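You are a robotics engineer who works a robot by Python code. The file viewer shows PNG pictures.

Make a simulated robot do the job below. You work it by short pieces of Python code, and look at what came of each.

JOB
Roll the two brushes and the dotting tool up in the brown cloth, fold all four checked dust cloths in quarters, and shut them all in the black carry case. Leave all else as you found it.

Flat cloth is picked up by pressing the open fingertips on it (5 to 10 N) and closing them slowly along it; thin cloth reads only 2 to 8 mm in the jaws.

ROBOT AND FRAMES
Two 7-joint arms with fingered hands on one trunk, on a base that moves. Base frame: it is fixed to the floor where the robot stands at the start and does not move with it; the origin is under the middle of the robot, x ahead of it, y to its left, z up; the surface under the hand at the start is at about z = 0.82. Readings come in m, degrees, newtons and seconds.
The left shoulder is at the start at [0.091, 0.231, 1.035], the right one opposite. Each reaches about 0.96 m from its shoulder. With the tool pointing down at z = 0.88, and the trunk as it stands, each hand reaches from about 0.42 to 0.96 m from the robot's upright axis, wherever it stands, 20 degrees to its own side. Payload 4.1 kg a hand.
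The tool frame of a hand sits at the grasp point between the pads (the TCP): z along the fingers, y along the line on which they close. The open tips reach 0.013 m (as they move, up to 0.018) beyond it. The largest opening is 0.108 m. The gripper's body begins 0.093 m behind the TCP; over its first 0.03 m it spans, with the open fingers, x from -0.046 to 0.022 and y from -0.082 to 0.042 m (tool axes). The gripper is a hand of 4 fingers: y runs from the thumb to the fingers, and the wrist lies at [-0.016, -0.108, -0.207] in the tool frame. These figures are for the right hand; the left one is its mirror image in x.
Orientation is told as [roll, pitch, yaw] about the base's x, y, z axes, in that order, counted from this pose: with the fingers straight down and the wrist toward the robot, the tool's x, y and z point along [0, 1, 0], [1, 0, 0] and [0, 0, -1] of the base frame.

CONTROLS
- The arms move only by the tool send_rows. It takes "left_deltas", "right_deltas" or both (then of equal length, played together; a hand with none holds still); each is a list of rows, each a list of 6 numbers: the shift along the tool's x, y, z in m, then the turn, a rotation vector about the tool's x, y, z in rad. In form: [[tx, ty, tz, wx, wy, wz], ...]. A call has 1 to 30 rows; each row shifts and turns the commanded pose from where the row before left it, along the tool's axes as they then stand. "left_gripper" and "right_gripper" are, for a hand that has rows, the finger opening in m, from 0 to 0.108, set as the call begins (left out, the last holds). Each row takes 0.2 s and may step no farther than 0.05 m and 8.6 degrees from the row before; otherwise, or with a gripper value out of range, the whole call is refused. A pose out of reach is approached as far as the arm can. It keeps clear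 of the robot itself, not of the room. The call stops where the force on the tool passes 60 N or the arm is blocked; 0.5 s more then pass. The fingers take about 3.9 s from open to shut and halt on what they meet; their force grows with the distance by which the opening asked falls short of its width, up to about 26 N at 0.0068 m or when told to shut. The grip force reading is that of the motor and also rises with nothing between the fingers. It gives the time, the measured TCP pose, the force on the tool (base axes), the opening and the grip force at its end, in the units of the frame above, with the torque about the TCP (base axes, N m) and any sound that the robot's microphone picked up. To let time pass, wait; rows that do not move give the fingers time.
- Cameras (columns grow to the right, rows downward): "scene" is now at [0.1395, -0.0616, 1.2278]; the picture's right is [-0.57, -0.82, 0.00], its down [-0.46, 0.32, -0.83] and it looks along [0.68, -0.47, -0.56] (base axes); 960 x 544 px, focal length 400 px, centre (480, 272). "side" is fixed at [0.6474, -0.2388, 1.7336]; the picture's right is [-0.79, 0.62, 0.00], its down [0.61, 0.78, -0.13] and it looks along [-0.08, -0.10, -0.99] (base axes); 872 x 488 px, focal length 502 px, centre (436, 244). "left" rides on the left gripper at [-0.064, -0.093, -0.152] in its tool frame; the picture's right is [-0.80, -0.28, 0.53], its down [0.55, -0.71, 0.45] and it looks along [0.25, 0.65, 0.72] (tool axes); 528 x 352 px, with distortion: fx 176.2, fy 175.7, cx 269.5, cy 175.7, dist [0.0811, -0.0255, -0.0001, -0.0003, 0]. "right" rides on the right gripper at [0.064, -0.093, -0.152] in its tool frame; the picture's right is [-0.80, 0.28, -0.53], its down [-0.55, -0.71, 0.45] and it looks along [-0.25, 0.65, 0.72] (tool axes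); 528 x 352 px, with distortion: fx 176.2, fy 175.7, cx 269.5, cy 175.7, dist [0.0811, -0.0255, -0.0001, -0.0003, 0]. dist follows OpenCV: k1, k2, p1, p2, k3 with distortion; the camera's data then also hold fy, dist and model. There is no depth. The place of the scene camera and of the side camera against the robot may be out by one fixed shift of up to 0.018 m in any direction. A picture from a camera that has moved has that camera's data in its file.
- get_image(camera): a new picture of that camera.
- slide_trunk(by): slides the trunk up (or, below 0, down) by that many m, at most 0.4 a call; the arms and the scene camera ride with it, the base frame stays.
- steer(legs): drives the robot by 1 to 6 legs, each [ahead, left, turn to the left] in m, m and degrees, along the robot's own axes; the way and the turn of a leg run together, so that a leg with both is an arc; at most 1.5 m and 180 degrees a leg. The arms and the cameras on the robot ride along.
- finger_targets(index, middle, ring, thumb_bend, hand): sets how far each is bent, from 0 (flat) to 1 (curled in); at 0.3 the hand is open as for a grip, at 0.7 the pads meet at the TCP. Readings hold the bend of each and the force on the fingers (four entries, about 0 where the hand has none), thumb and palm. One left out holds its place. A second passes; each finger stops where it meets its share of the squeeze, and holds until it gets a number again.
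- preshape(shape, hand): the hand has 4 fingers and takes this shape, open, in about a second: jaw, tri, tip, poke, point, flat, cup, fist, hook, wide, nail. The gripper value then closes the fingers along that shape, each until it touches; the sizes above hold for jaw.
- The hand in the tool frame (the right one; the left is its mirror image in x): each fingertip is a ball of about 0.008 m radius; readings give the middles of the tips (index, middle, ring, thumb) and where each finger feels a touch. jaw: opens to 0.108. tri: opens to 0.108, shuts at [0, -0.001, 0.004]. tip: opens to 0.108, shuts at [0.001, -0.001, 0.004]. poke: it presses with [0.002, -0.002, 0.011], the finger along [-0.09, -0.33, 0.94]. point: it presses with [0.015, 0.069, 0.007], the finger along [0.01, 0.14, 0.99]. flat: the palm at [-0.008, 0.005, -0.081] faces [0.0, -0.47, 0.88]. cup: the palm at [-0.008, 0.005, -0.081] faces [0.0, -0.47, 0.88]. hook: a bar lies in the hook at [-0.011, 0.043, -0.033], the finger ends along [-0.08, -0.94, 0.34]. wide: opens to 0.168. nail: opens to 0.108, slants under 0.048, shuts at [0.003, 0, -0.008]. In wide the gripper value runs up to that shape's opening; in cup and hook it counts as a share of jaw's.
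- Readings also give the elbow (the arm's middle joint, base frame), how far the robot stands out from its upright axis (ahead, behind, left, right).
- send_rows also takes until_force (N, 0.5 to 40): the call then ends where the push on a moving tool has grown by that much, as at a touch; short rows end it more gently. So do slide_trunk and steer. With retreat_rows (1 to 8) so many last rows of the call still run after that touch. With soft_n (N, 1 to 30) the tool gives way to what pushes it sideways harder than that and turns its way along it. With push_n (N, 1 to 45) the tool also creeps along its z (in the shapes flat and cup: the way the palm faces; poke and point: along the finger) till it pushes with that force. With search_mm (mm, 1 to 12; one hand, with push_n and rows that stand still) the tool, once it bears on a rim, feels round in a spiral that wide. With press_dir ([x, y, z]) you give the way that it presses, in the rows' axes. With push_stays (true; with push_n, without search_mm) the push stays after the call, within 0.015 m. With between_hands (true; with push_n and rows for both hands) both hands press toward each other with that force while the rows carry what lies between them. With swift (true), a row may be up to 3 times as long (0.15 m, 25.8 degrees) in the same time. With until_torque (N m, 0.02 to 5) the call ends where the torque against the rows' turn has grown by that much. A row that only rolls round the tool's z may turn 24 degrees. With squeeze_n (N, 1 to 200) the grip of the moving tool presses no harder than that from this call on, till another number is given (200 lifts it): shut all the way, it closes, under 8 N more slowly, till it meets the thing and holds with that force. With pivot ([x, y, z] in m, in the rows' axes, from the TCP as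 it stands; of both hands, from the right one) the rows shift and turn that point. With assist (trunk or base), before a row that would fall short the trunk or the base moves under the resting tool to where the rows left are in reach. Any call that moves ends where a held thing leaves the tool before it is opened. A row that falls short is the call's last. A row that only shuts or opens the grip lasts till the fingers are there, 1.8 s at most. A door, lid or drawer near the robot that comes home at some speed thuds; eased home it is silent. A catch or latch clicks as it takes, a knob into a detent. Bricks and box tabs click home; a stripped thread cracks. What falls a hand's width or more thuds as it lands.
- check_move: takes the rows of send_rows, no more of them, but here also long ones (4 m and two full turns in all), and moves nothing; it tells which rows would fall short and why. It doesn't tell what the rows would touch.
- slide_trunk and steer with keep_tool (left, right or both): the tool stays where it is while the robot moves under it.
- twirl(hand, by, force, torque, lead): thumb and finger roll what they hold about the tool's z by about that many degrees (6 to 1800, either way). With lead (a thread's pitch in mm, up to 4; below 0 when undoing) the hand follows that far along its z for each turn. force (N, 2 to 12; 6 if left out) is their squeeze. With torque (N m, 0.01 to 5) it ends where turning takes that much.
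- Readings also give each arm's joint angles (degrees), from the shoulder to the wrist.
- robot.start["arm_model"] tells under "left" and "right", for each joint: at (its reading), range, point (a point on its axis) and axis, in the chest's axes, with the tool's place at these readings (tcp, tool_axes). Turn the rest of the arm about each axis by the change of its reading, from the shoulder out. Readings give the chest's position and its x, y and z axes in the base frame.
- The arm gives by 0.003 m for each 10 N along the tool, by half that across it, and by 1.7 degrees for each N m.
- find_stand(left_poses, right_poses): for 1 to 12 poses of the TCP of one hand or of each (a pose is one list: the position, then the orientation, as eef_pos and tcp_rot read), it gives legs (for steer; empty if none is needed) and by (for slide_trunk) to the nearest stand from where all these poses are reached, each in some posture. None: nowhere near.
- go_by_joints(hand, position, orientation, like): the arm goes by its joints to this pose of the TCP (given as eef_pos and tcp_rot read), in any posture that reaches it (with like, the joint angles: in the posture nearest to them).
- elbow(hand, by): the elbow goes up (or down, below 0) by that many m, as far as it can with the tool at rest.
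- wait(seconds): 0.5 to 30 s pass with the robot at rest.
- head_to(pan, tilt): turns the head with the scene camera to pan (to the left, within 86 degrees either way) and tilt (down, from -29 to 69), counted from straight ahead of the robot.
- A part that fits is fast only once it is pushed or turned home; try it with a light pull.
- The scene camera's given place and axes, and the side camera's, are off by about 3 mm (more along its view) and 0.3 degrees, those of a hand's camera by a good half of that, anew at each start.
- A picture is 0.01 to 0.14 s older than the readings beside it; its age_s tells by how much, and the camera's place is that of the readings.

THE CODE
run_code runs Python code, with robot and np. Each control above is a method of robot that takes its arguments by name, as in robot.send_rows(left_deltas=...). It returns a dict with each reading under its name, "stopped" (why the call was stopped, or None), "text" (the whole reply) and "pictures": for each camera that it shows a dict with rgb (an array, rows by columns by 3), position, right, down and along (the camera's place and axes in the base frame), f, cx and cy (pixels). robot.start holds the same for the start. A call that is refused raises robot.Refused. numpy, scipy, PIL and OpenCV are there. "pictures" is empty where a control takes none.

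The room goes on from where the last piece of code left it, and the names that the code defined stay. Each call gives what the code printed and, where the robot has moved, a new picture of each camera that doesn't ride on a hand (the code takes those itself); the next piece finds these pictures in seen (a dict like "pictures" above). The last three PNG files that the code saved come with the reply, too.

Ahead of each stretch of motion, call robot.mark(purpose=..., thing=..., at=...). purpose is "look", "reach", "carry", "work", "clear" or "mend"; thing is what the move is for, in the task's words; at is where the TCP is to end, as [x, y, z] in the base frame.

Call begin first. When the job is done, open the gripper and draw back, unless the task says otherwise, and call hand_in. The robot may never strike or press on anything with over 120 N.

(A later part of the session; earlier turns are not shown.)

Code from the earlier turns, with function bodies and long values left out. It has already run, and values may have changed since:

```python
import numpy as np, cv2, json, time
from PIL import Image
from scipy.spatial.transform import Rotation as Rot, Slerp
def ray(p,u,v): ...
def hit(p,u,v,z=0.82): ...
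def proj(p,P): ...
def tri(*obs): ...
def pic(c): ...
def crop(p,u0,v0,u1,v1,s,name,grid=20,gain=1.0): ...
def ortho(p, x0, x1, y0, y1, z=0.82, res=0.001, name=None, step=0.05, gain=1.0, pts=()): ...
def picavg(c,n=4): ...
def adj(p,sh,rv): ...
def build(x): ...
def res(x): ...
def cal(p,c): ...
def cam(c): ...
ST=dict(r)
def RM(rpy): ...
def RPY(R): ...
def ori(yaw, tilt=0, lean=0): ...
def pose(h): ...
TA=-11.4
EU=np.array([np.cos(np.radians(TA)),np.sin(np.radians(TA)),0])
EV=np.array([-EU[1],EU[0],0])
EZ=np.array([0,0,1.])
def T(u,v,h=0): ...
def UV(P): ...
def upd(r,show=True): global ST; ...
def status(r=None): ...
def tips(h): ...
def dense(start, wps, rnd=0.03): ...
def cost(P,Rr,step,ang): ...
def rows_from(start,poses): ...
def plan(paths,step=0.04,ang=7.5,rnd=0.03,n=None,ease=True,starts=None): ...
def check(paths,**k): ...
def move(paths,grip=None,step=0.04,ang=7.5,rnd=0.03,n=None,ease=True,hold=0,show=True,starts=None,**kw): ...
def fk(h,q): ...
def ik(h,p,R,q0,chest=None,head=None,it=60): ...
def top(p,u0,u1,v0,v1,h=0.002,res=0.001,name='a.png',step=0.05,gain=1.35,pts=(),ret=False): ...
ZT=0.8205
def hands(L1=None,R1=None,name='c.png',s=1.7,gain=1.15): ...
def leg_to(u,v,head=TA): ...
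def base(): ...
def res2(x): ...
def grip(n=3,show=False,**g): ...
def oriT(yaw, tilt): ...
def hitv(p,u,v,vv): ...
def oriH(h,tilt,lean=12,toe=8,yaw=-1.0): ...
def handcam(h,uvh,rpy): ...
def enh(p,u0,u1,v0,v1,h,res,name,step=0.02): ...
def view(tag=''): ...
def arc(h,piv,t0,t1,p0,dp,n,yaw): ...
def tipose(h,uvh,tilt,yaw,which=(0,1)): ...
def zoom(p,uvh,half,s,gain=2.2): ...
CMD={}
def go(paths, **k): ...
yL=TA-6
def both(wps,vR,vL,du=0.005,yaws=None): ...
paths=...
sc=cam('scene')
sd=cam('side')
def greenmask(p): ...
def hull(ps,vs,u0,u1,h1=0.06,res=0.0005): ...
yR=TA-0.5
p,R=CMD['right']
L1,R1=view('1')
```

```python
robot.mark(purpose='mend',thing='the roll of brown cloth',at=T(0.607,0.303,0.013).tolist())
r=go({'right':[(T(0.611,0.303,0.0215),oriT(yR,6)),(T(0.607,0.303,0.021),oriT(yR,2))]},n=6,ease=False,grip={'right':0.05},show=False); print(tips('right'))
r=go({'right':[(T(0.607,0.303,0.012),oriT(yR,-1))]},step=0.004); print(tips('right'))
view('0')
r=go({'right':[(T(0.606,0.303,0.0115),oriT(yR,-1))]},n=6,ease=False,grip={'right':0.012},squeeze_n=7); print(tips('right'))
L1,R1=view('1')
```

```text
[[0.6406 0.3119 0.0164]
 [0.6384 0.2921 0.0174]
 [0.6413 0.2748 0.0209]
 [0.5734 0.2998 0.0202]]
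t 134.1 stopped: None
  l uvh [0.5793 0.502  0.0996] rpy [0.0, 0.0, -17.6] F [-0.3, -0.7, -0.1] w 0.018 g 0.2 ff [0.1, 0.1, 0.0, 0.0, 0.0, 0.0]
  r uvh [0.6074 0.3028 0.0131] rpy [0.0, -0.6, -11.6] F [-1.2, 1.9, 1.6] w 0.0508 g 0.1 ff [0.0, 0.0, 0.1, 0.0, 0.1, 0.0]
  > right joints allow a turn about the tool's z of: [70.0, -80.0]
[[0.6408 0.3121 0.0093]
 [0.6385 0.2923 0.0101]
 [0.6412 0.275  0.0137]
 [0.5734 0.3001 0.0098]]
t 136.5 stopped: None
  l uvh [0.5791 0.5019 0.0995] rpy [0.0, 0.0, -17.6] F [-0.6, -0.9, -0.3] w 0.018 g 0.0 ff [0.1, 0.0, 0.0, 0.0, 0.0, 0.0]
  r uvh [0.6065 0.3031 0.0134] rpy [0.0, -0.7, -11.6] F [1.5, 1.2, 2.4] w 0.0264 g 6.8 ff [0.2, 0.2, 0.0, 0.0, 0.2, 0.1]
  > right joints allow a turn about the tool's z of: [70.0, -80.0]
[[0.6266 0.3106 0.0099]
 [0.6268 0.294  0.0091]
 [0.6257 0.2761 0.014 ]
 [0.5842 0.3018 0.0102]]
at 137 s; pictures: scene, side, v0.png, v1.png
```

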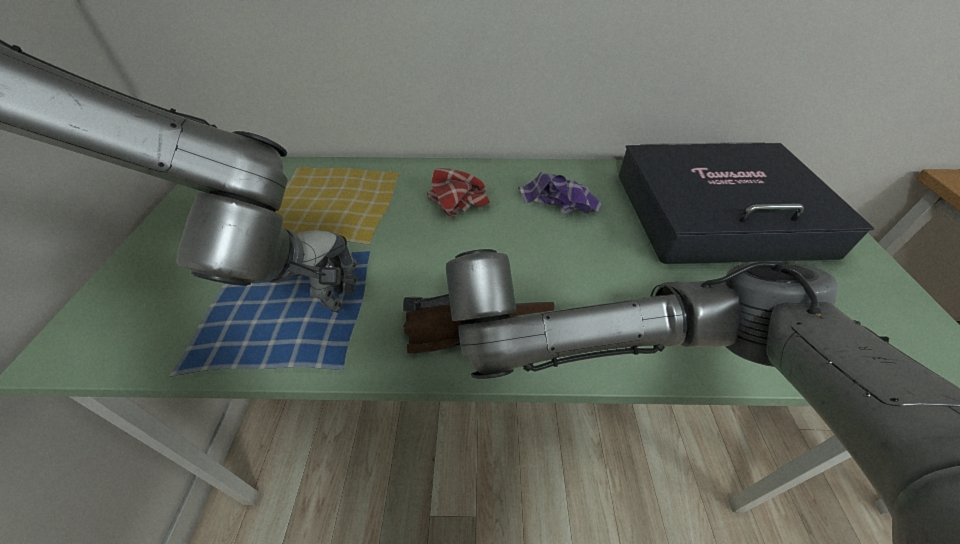

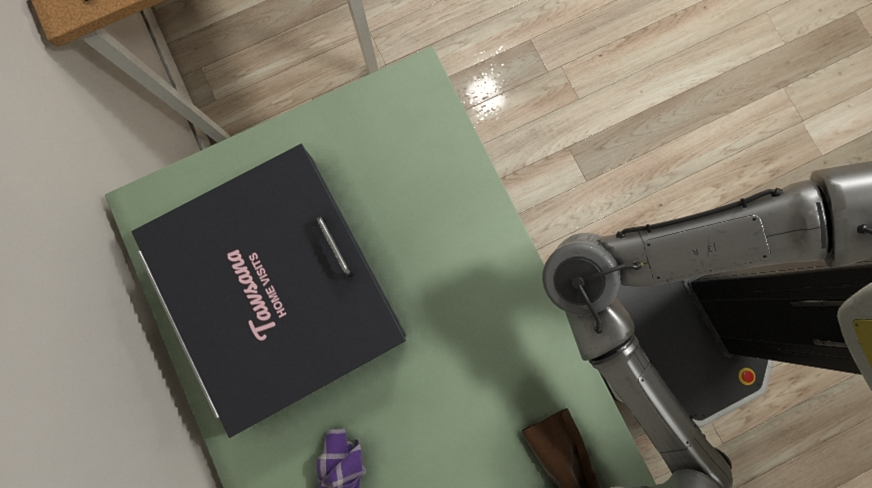

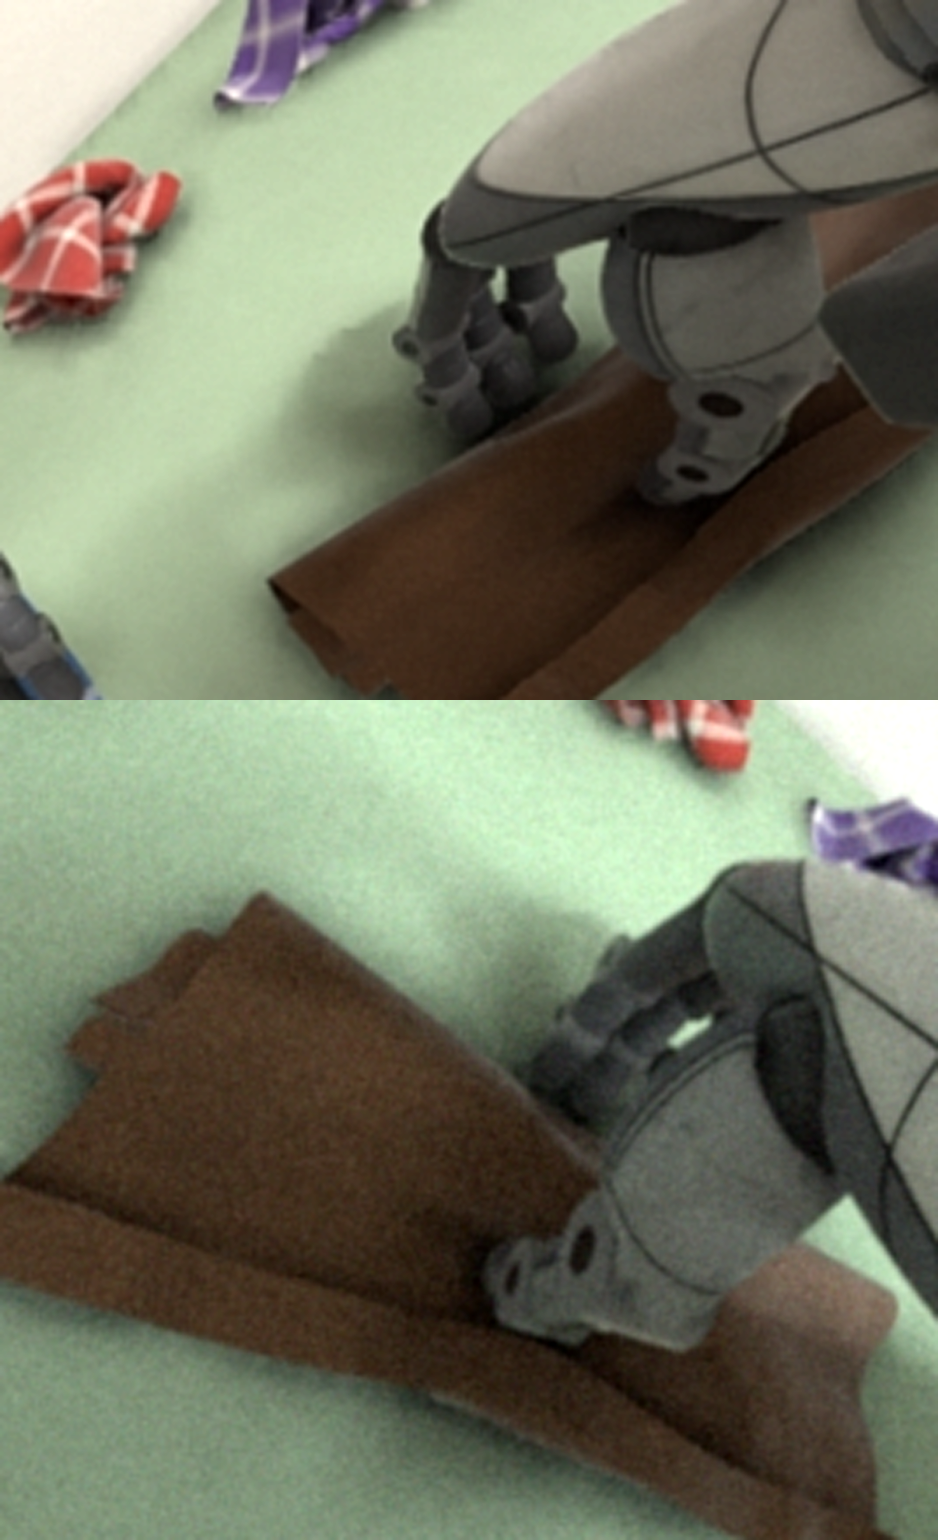

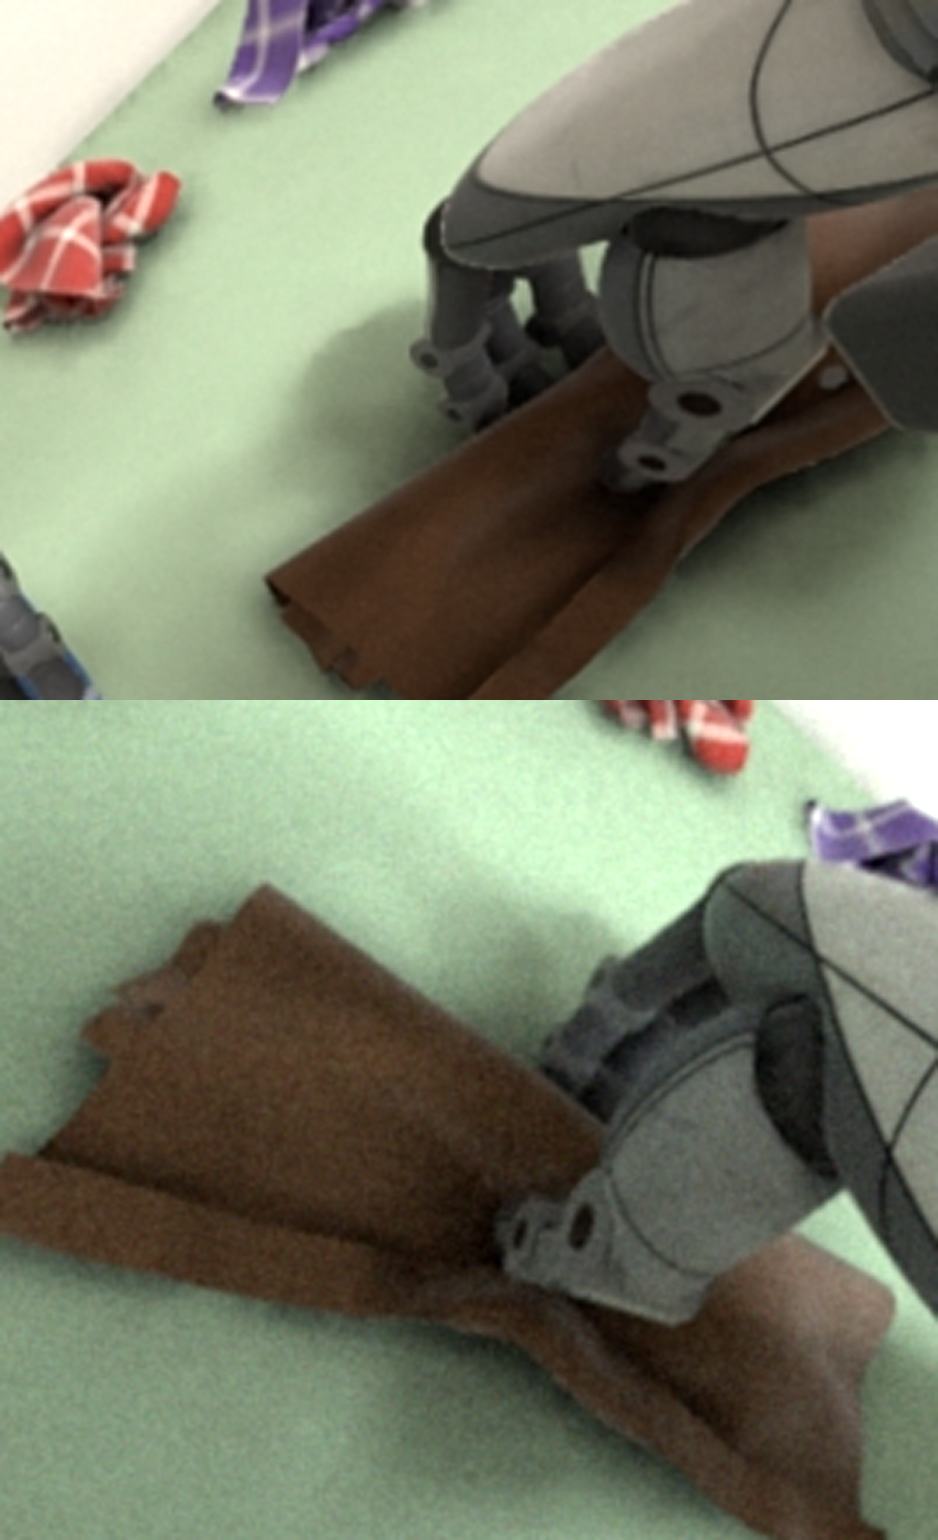

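```python
robot.mark(purpose='work',thing='the roll of brown cloth',at=T(0.575,0.303,0.02).tolist())
r=go({'right':[(T(0.608,0.303,0.035),oriT(yR,-4)),(T(0.615,0.303,0.066),oriT(yR,-18))]},step=0.008,ang=3); print(tips('right'))
L1,R1=hands(s=2); sd=cam('side'); crop(sd,470,390,610,488,6,'b.png',grid=10,gain=2)
```

```text
t 140.0 stopped: stopped in row 9 (right hand): the held thing left the tool; the commanded pose is now the measured one
  l uvh [0.5796 0.5019 0.0995] rpy [0.0, 0.0, -17.6] F [-1.0, -1.4, -0.9] w 0.018 g 0.1 ff [0.0, 0.1, 0.0, 0.0, 0.0, 0.0]
  r uvh [0.6148 0.3036 0.0635] rpy [0.2, -16.5, -11.6] F [-0.9, 0.7, -2.4] w 0.0118 g 0.0 ff [0.1, 0.1, 0.0, 0.1, 0.0, 0.0]
  > right joints allow a turn about the tool's z of: [20.0, -120.0]
  > stopped in row 9 (right hand): the held thing left the tool; the commanded pose is now the measured one
[[0.6292 0.3125 0.0636]
 [0.6295 0.2936 0.0637]
 [0.6275 0.2761 0.0664]
 [0.6026 0.3039 0.0564]]
at 140 s; pictures: scene, side, c.png, b.png
```

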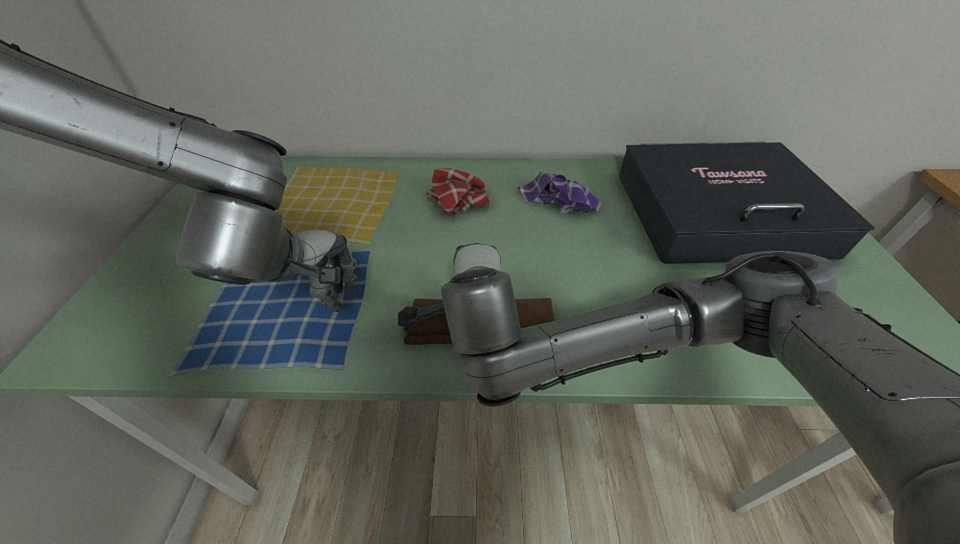

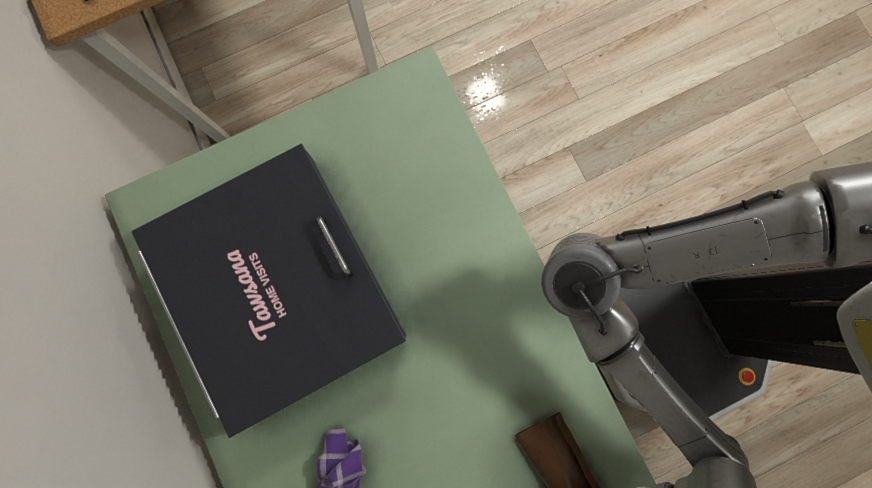

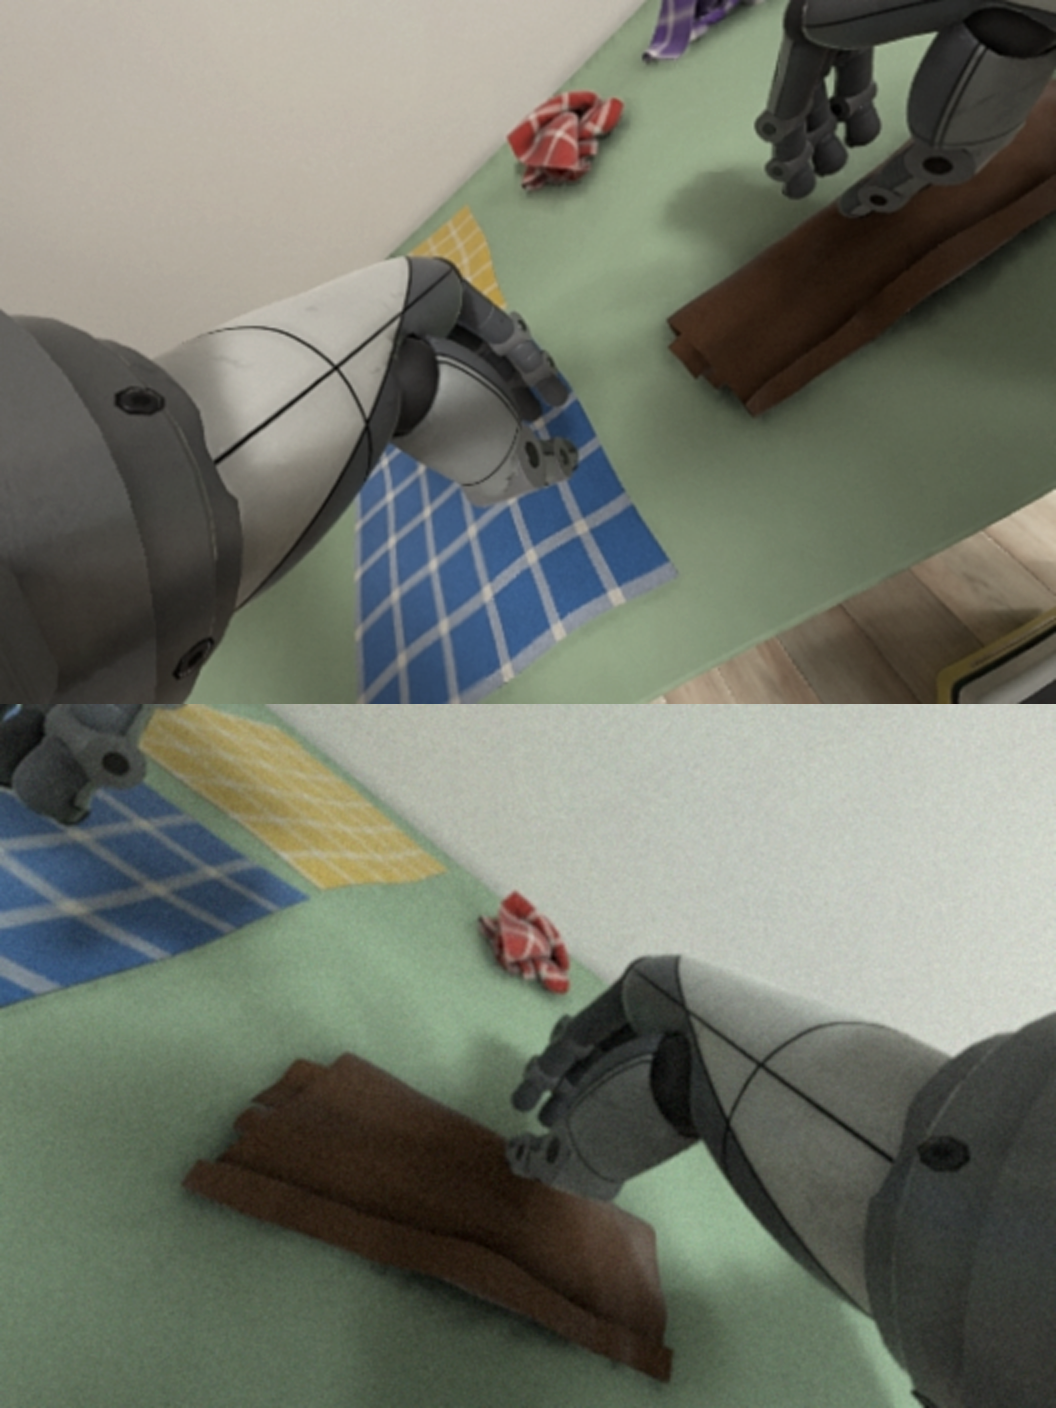

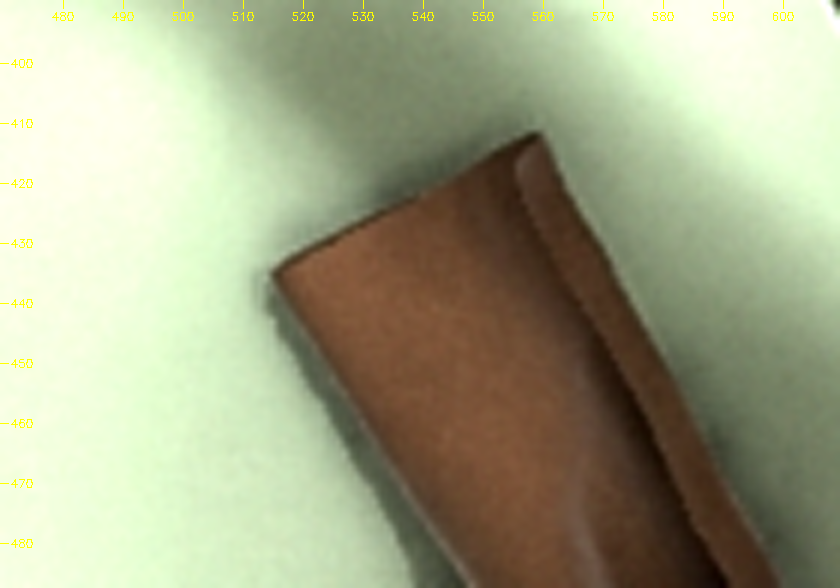

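```python
CMD.pop('right',None)
robot.mark(purpose='mend',thing='the roll of brown cloth',at=T(0.61,0.18,0.06).tolist())
yR=TA+2; yL=TA-3
r=go({'right':[(T(0.612,0.25,0.068),oriT(yR,-5)),(T(0.612,0.182,0.06),oriT(yR,0))]},step=0.03,grip={'right':0.06},show=False)
pL=T(0.612,0.44,0.12); RLt=oriT(yL,0)
q,e,m,el=ik('left',pL,RLt,[45,50,-48,128,35,-85,65]); print(q,e,m,UV(el))
# look at the joint-space sweep first
q0=np.array(ST['left_joint angles']); Rz=Rot.from_euler('z',ST['robot x, y, heading'][2],degrees=True).as_matrix()
for f in np.linspace(0,1,9):
    x,X,pts,_=fk('left',q0+f*(q-q0)); print(round(f,2),UV(Rz@x+ST['chest position']).round(3),UV(Rz@(x+X@[-0.064,-0.093,-0.152])+ST['chest position']).round(3))
```

```text
[ 60.5131  60.153  -70.6368 134.6778  37.8542 -83.0955  86.6624] 3.4829400060188375e-05 9.322211545373534 [0.4004 0.787  0.3154]
0.0 [0.578 0.503 0.103] [0.478 0.45  0.255]
0.12 [0.498 0.378 0.117] [0.479 0.405 0.304]
0.25 [0.469 0.282 0.191] [0.506 0.4   0.334]
0.38 [0.499 0.237 0.274] [0.53  0.416 0.326]
0.5 [0.566 0.243 0.323] [0.528 0.427 0.296]
0.62 [0.632 0.285 0.317] [0.505 0.419 0.272]
0.75 [0.668 0.341 0.266] [0.487 0.398 0.269]
0.88 [0.66  0.395 0.192] [0.492 0.381 0.277]
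1.0 [0.612 0.44  0.12 ] [0.516 0.381 0.272]
at 142 s; pictures: scene, side
```

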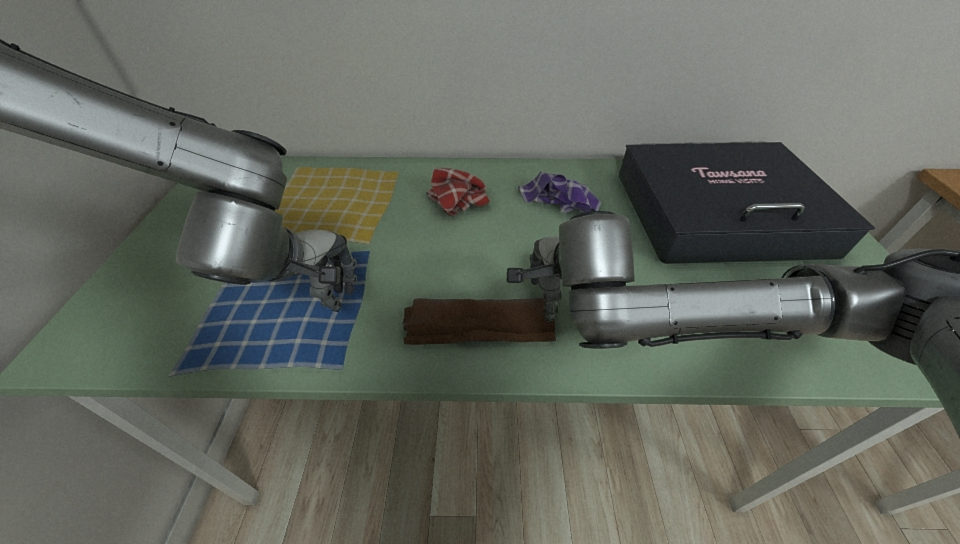

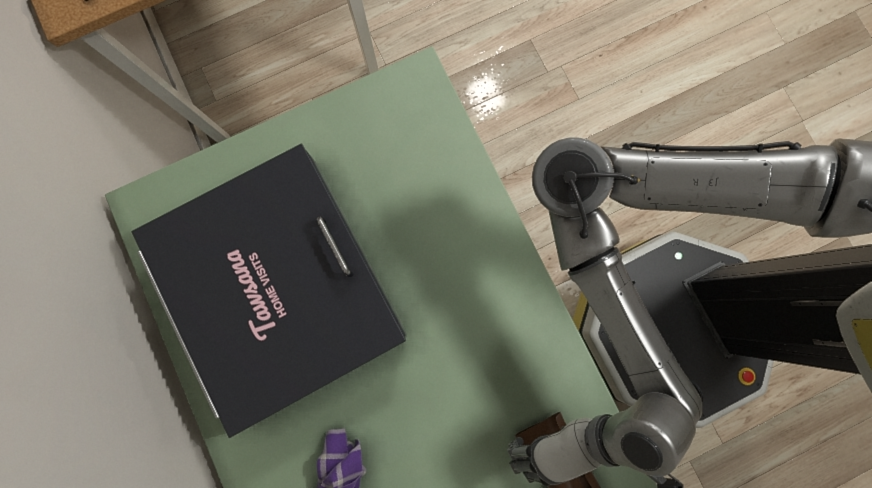

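```python
robot.mark(purpose='reach',thing='the ends of the roll',at=T(0.612,0.395,0.06).tolist())
r=go({'left':[(T(0.612,0.398,0.06),oriT(yL,0))]},step=0.03,grip={'left':0.06},hold=3); print(ST['left_joint angles'])
L1,R1=hands(s=2); sc=cam('scene')
top(L1,0.52,0.70,0.13,0.45,h=0.008,res=0.0004,name='a.png',step=0.02,gain=2.2); a=np.array(Image.open('a.png'))
top(R1,0.52,0.70,0.13,0.45,h=0.008,res=0.0004,name='a.png',step=0.02,gain=2.2); b=np.array(Image.open('a.png'))
Image.fromarray(np.vstack([a,b])).save('a.png')
```

```text
t 144.0 stopped: None
  l uvh [0.6122 0.3991 0.0598] rpy [0.1, 0.3, -14.8] F [-2.6, -0.8, 0.1] w 0.0573 g 0.1 ff [0.1, 0.0, 0.0, 0.0, 0.0, 0.1]
  r uvh [0.612  0.1812 0.06  ] rpy [0.2, -0.2, -9.5] F [-0.2, 0.7, -2.0] w 0.0583 g 0.0 ff [0.0, 0.0, 0.0, 0.1, 0.1, 0.1]
  > left joints allow a turn about the tool's z of: [130.0, -310.0]
[104.2, 47.2, -116.0, 114.9, -130.7, 52.3, -73.1]
at 144 s; pictures: scene, side, c.png, a.png
```

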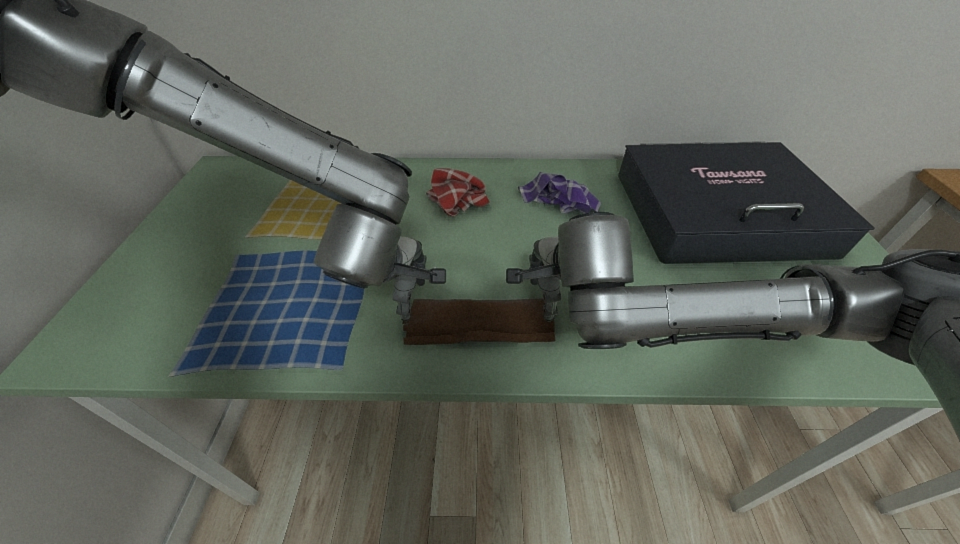

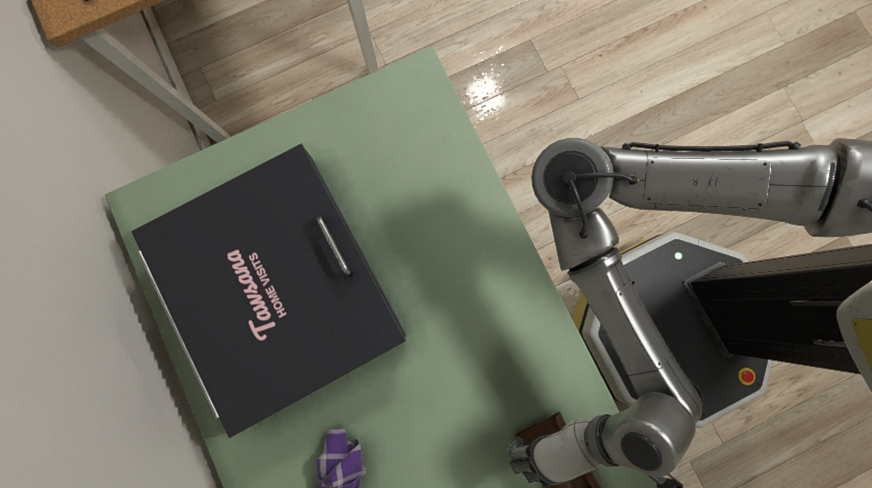

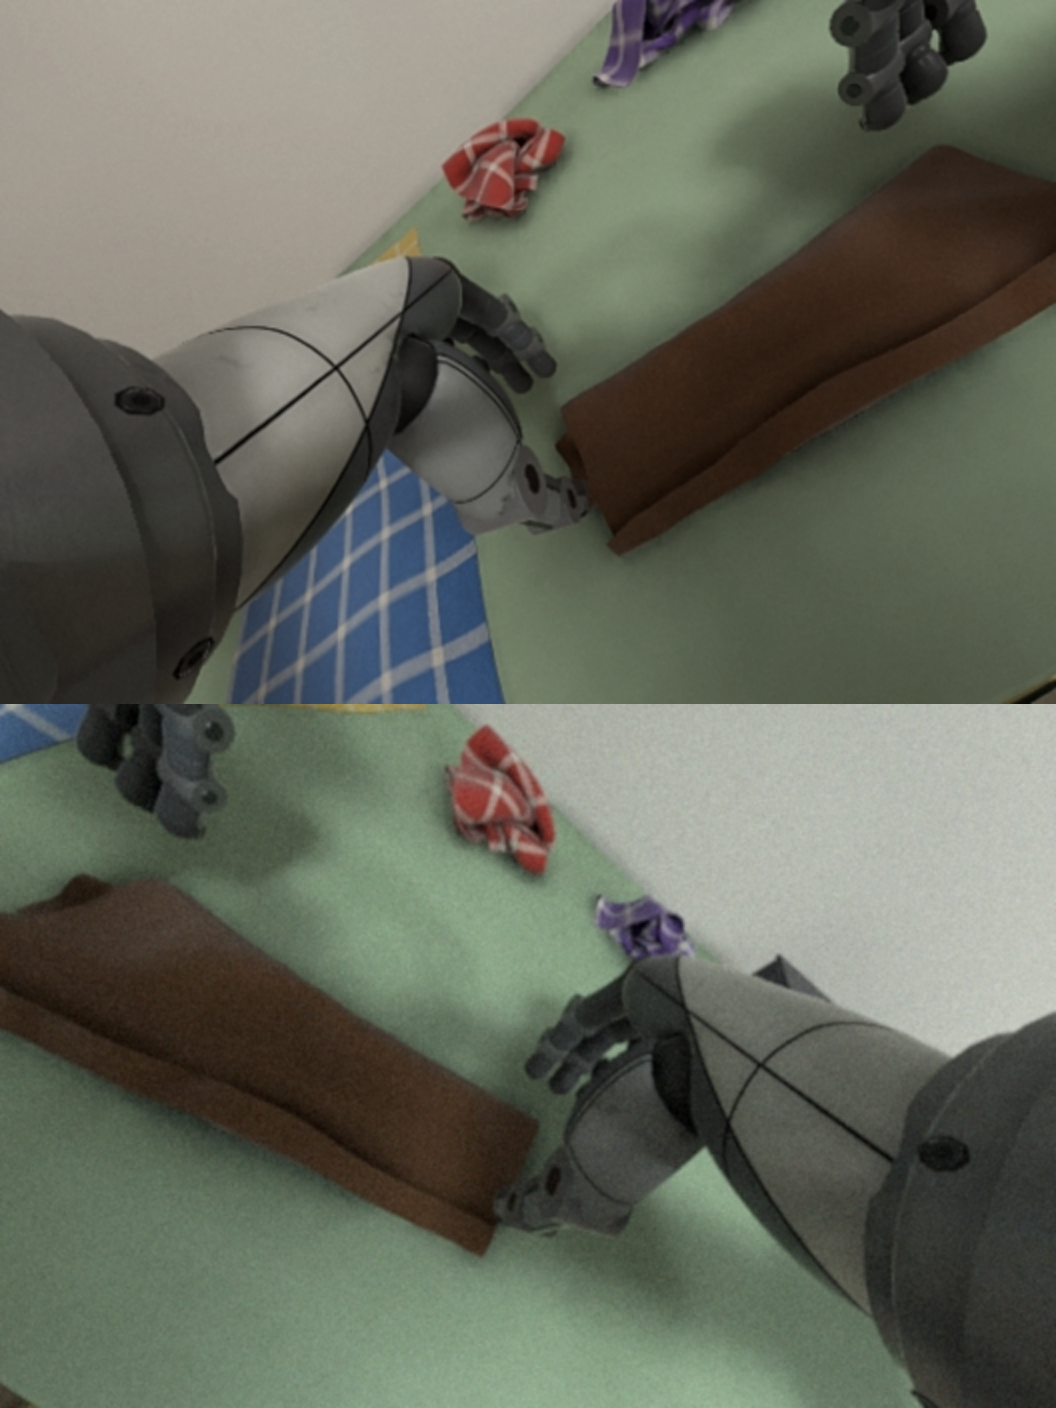

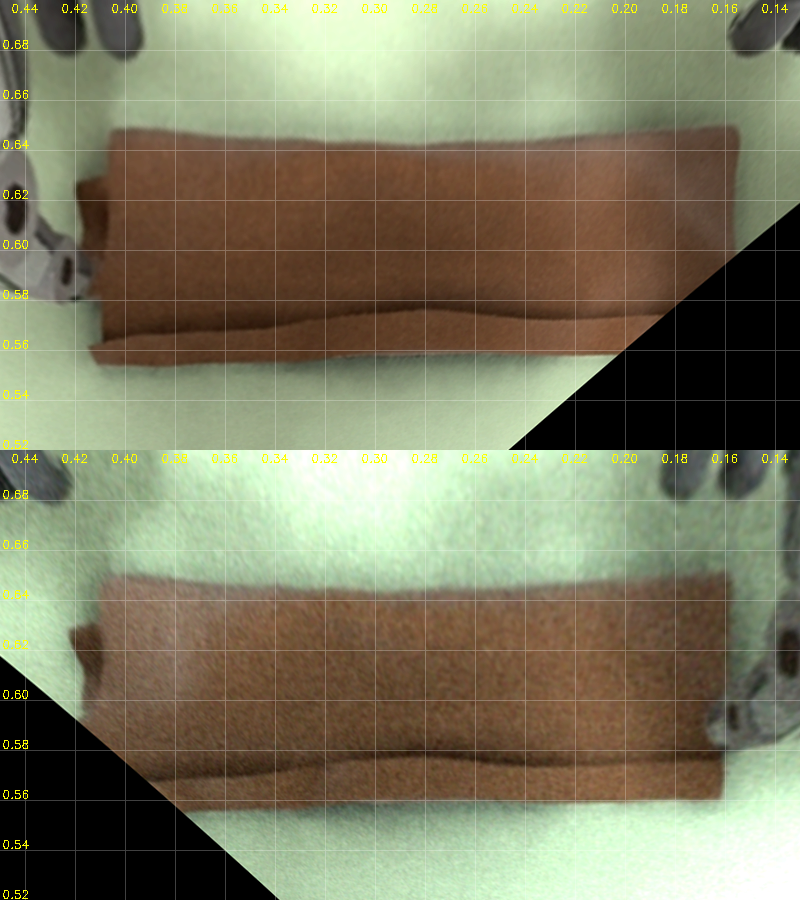

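```python
r=go({'left':[(T(0.618,0.391,0.018),oriT(yL,0))],'right':[(T(0.622,0.18,0.018),oriT(yR,0))]},step=0.015,grip={'left':0.066,'right':0.062},show=False)
r=go({'left':[(T(0.618,0.391,0.010),oriT(yL,0))],'right':[(T(0.622,0.18,0.010),oriT(yR,0))]},step=0.004,ease=False); print(tips('left'),tips('right'))
robot.mark(purpose='work',thing='the roll of brown cloth',at=T(0.57,0.18,0.015).tolist())
r=go({'left':[(T(0.603,0.391,0.010),oriT(yL,0))],'right':[(T(0.606,0.18,0.010),oriT(yR,0))]},n=11,ease=False,hold=3,grip={'left':0,'right':0},squeeze_n=15); print(ST['left_fingertips'],ST['right_fingertips'])
hands(name='a.png',s=1.7)
r=go({'left':[(T(0.604,0.392,0.035),oriT(yL,0))],'right':[(T(0.607,0.179,0.035),oriT(yR,0))]},step=0.008)
L1,R1=hands(s=1.7)
```

```text
t 147.2 stopped: None
  l uvh [0.6185 0.3921 0.0122] rpy [0.2, -0.1, -14.8] F [-2.1, 0.0, 5.9] w 0.0667 g 0.0 ff [0.8, 3.6, 0.0, 0.0, 0.9, 0.0]
  r uvh [0.6219 0.1803 0.0124] rpy [0.2, -0.1, -9.5] F [-1.1, 0.6, 5.6] w 0.0614 g 0.0 ff [0.0, 1.6, 0.0, 0.0, 0.6, 0.0]
  > left joints allow a turn about the tool's z of: [130.0, -300.0]
  > right joints allow a turn about the tool's z of: [80.0, -70.0]
[[0.6578 0.381  0.0086]
 [0.6583 0.4006 0.0082]
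 [0.661  0.4169 0.0123]
 [0.5768 0.3989 0.0091]] [[0.6593 0.1899 0.0083]
 [0.6618 0.172  0.0088]
 [0.6616 0.1546 0.0127]
 [0.584  0.1752 0.0095]]
t 150.5 stopped: None
  l uvh [0.602  0.3921 0.0141] rpy [0.0, 0.2, -14.8] F [-4.1, 1.9, 10.3] w 0.0 g 14.0 ff [0.1, 0.4, 0.0, 0.0, 7.5, 0.1]
  r uvh [0.6048 0.1807 0.0133] rpy [0.3, -0.3, -9.5] F [1.4, 1.1, 6.8] w 0.0 g 14.9 ff [0.0, 0.7, 0.0, 0.0, 0.3, 0.0]
  > left joints allow a turn about the tool's z of: [130.0, -300.0]
  > right joints allow a turn about the tool's z of: [80.0, -70.0]
[[-0.0093, 0.002, 0.0049], [0.0086, 0.0017, 0.006], [0.0277, -0.0002, -0.0005], [0.0003, -0.0144, 0.0045]] [[0.0081, 0.0031, 0.0047], [-0.0101, 0.0016, 0.005], [-0.027, 0.0, 0.0005], [0.0004, -0.0133, 0.0045]]
t 153.7 stopped: None
  l uvh [0.6038 0.3928 0.0348] rpy [0.0, 0.0, -14.8] F [-2.7, -1.4, -2.7] w 0.0 g 14.8 ff [0.0, 0.0, 0.0, 0.1, 0.0, 0.0]
  r uvh [0.6057 0.1788 0.0345] rpy [0.2, -0.2, -9.5] F [-0.7, 3.0, -2.2] w 0.0 g 14.6 ff [0.0, 0.0, 0.0, 0.0, 0.1, 0.1]
  > left joints allow a turn about the tool's z of: [130.0, -300.0]
  > right joints allow a turn about the tool's z of: [80.0, -70.0]
at 155 s; pictures: scene, side, a.png, c.png
```

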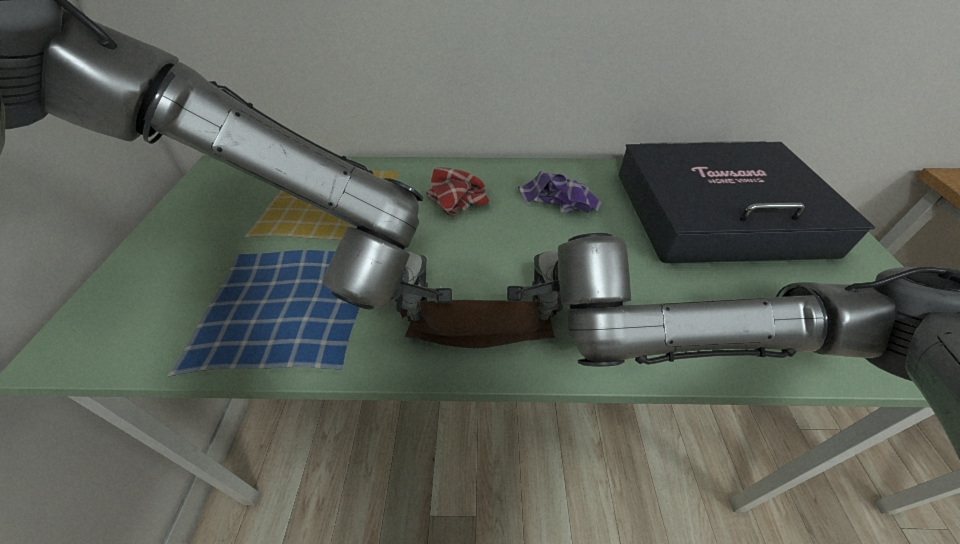

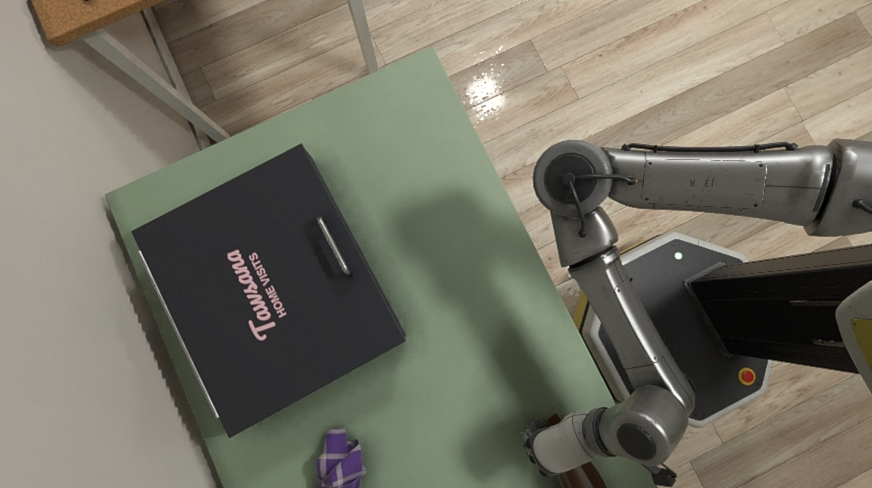

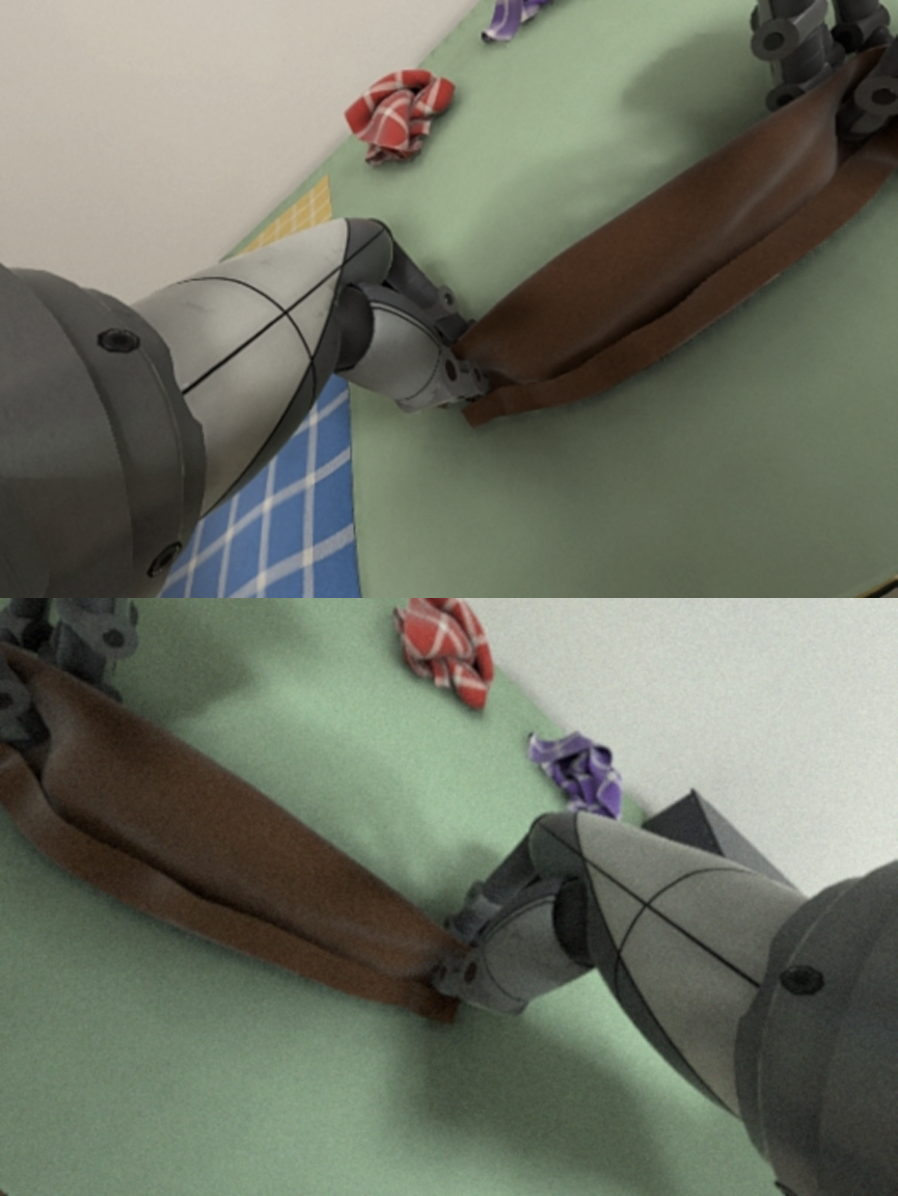

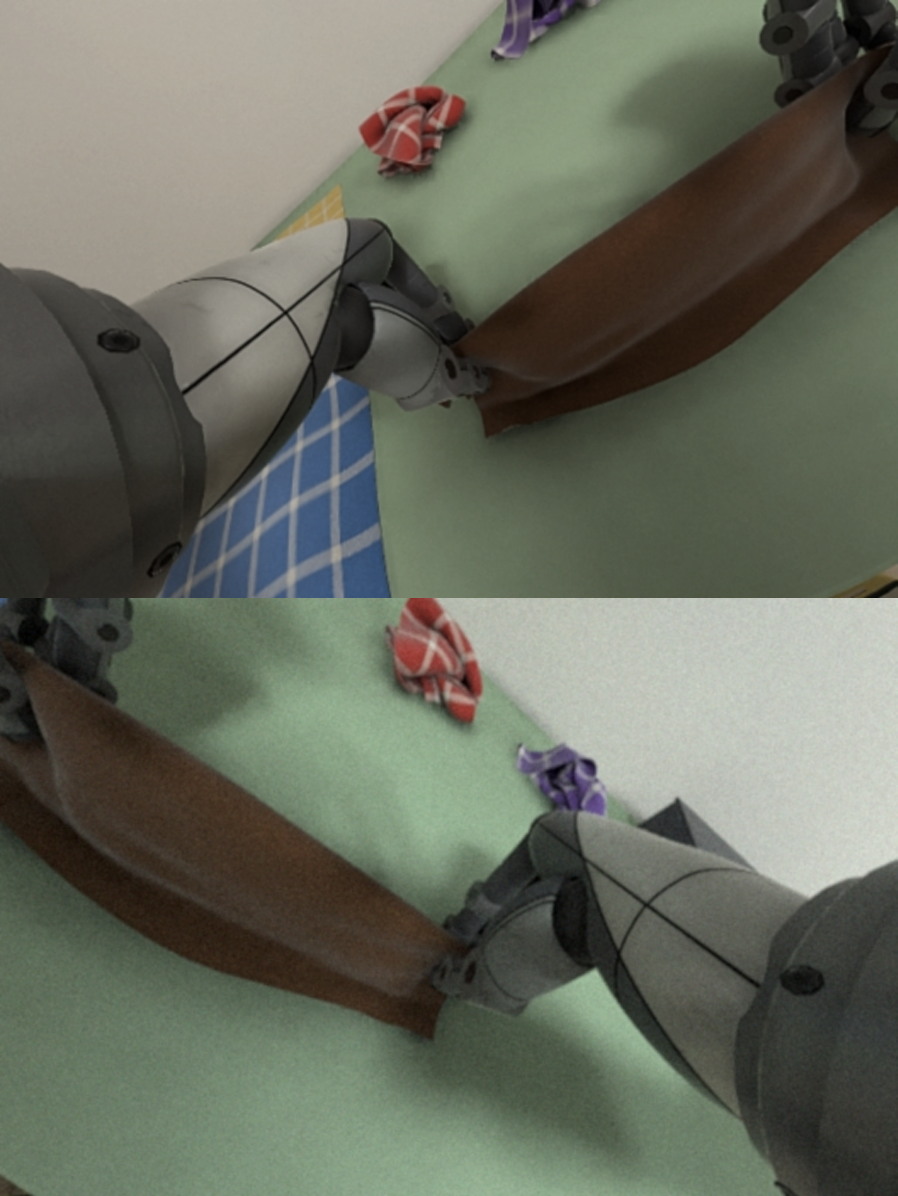

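```python
def two(wps,vR=0.179,vL=0.392): return both(wps,vR,vL,du=-0.003)
r=go(two([(0.612,0.055,0),(0.615,0.072,-3)]),step=0.01)
L1,R1=hands(s=1.7); sc=cam('scene'); crop(sc,380,260,600,380,5,'a.png',gain=2.2)
```

```text
t 156.6 stopped: None
  l uvh [0.6116 0.393  0.0715] rpy [0.3, -3.0, -14.8] F [-1.7, -1.1, -2.4] w 0.0 g 15.4 ff [0.0, 0.1, 0.1, 0.1, 0.0, 0.0]
  r uvh [0.6141 0.1787 0.0714] rpy [-0.3, -3.0, -9.5] F [-0.9, 1.8, -2.1] w 0.0 g 14.9 ff [0.0, 0.1, 0.0, 0.0, 0.0, 0.0]
  > left joints allow a turn about the tool's z of: [130.0, -300.0]
  > right joints allow a turn about the tool's z of: [70.0, -260.0]
at 157 s; pictures: scene, side, c.png, a.png
```

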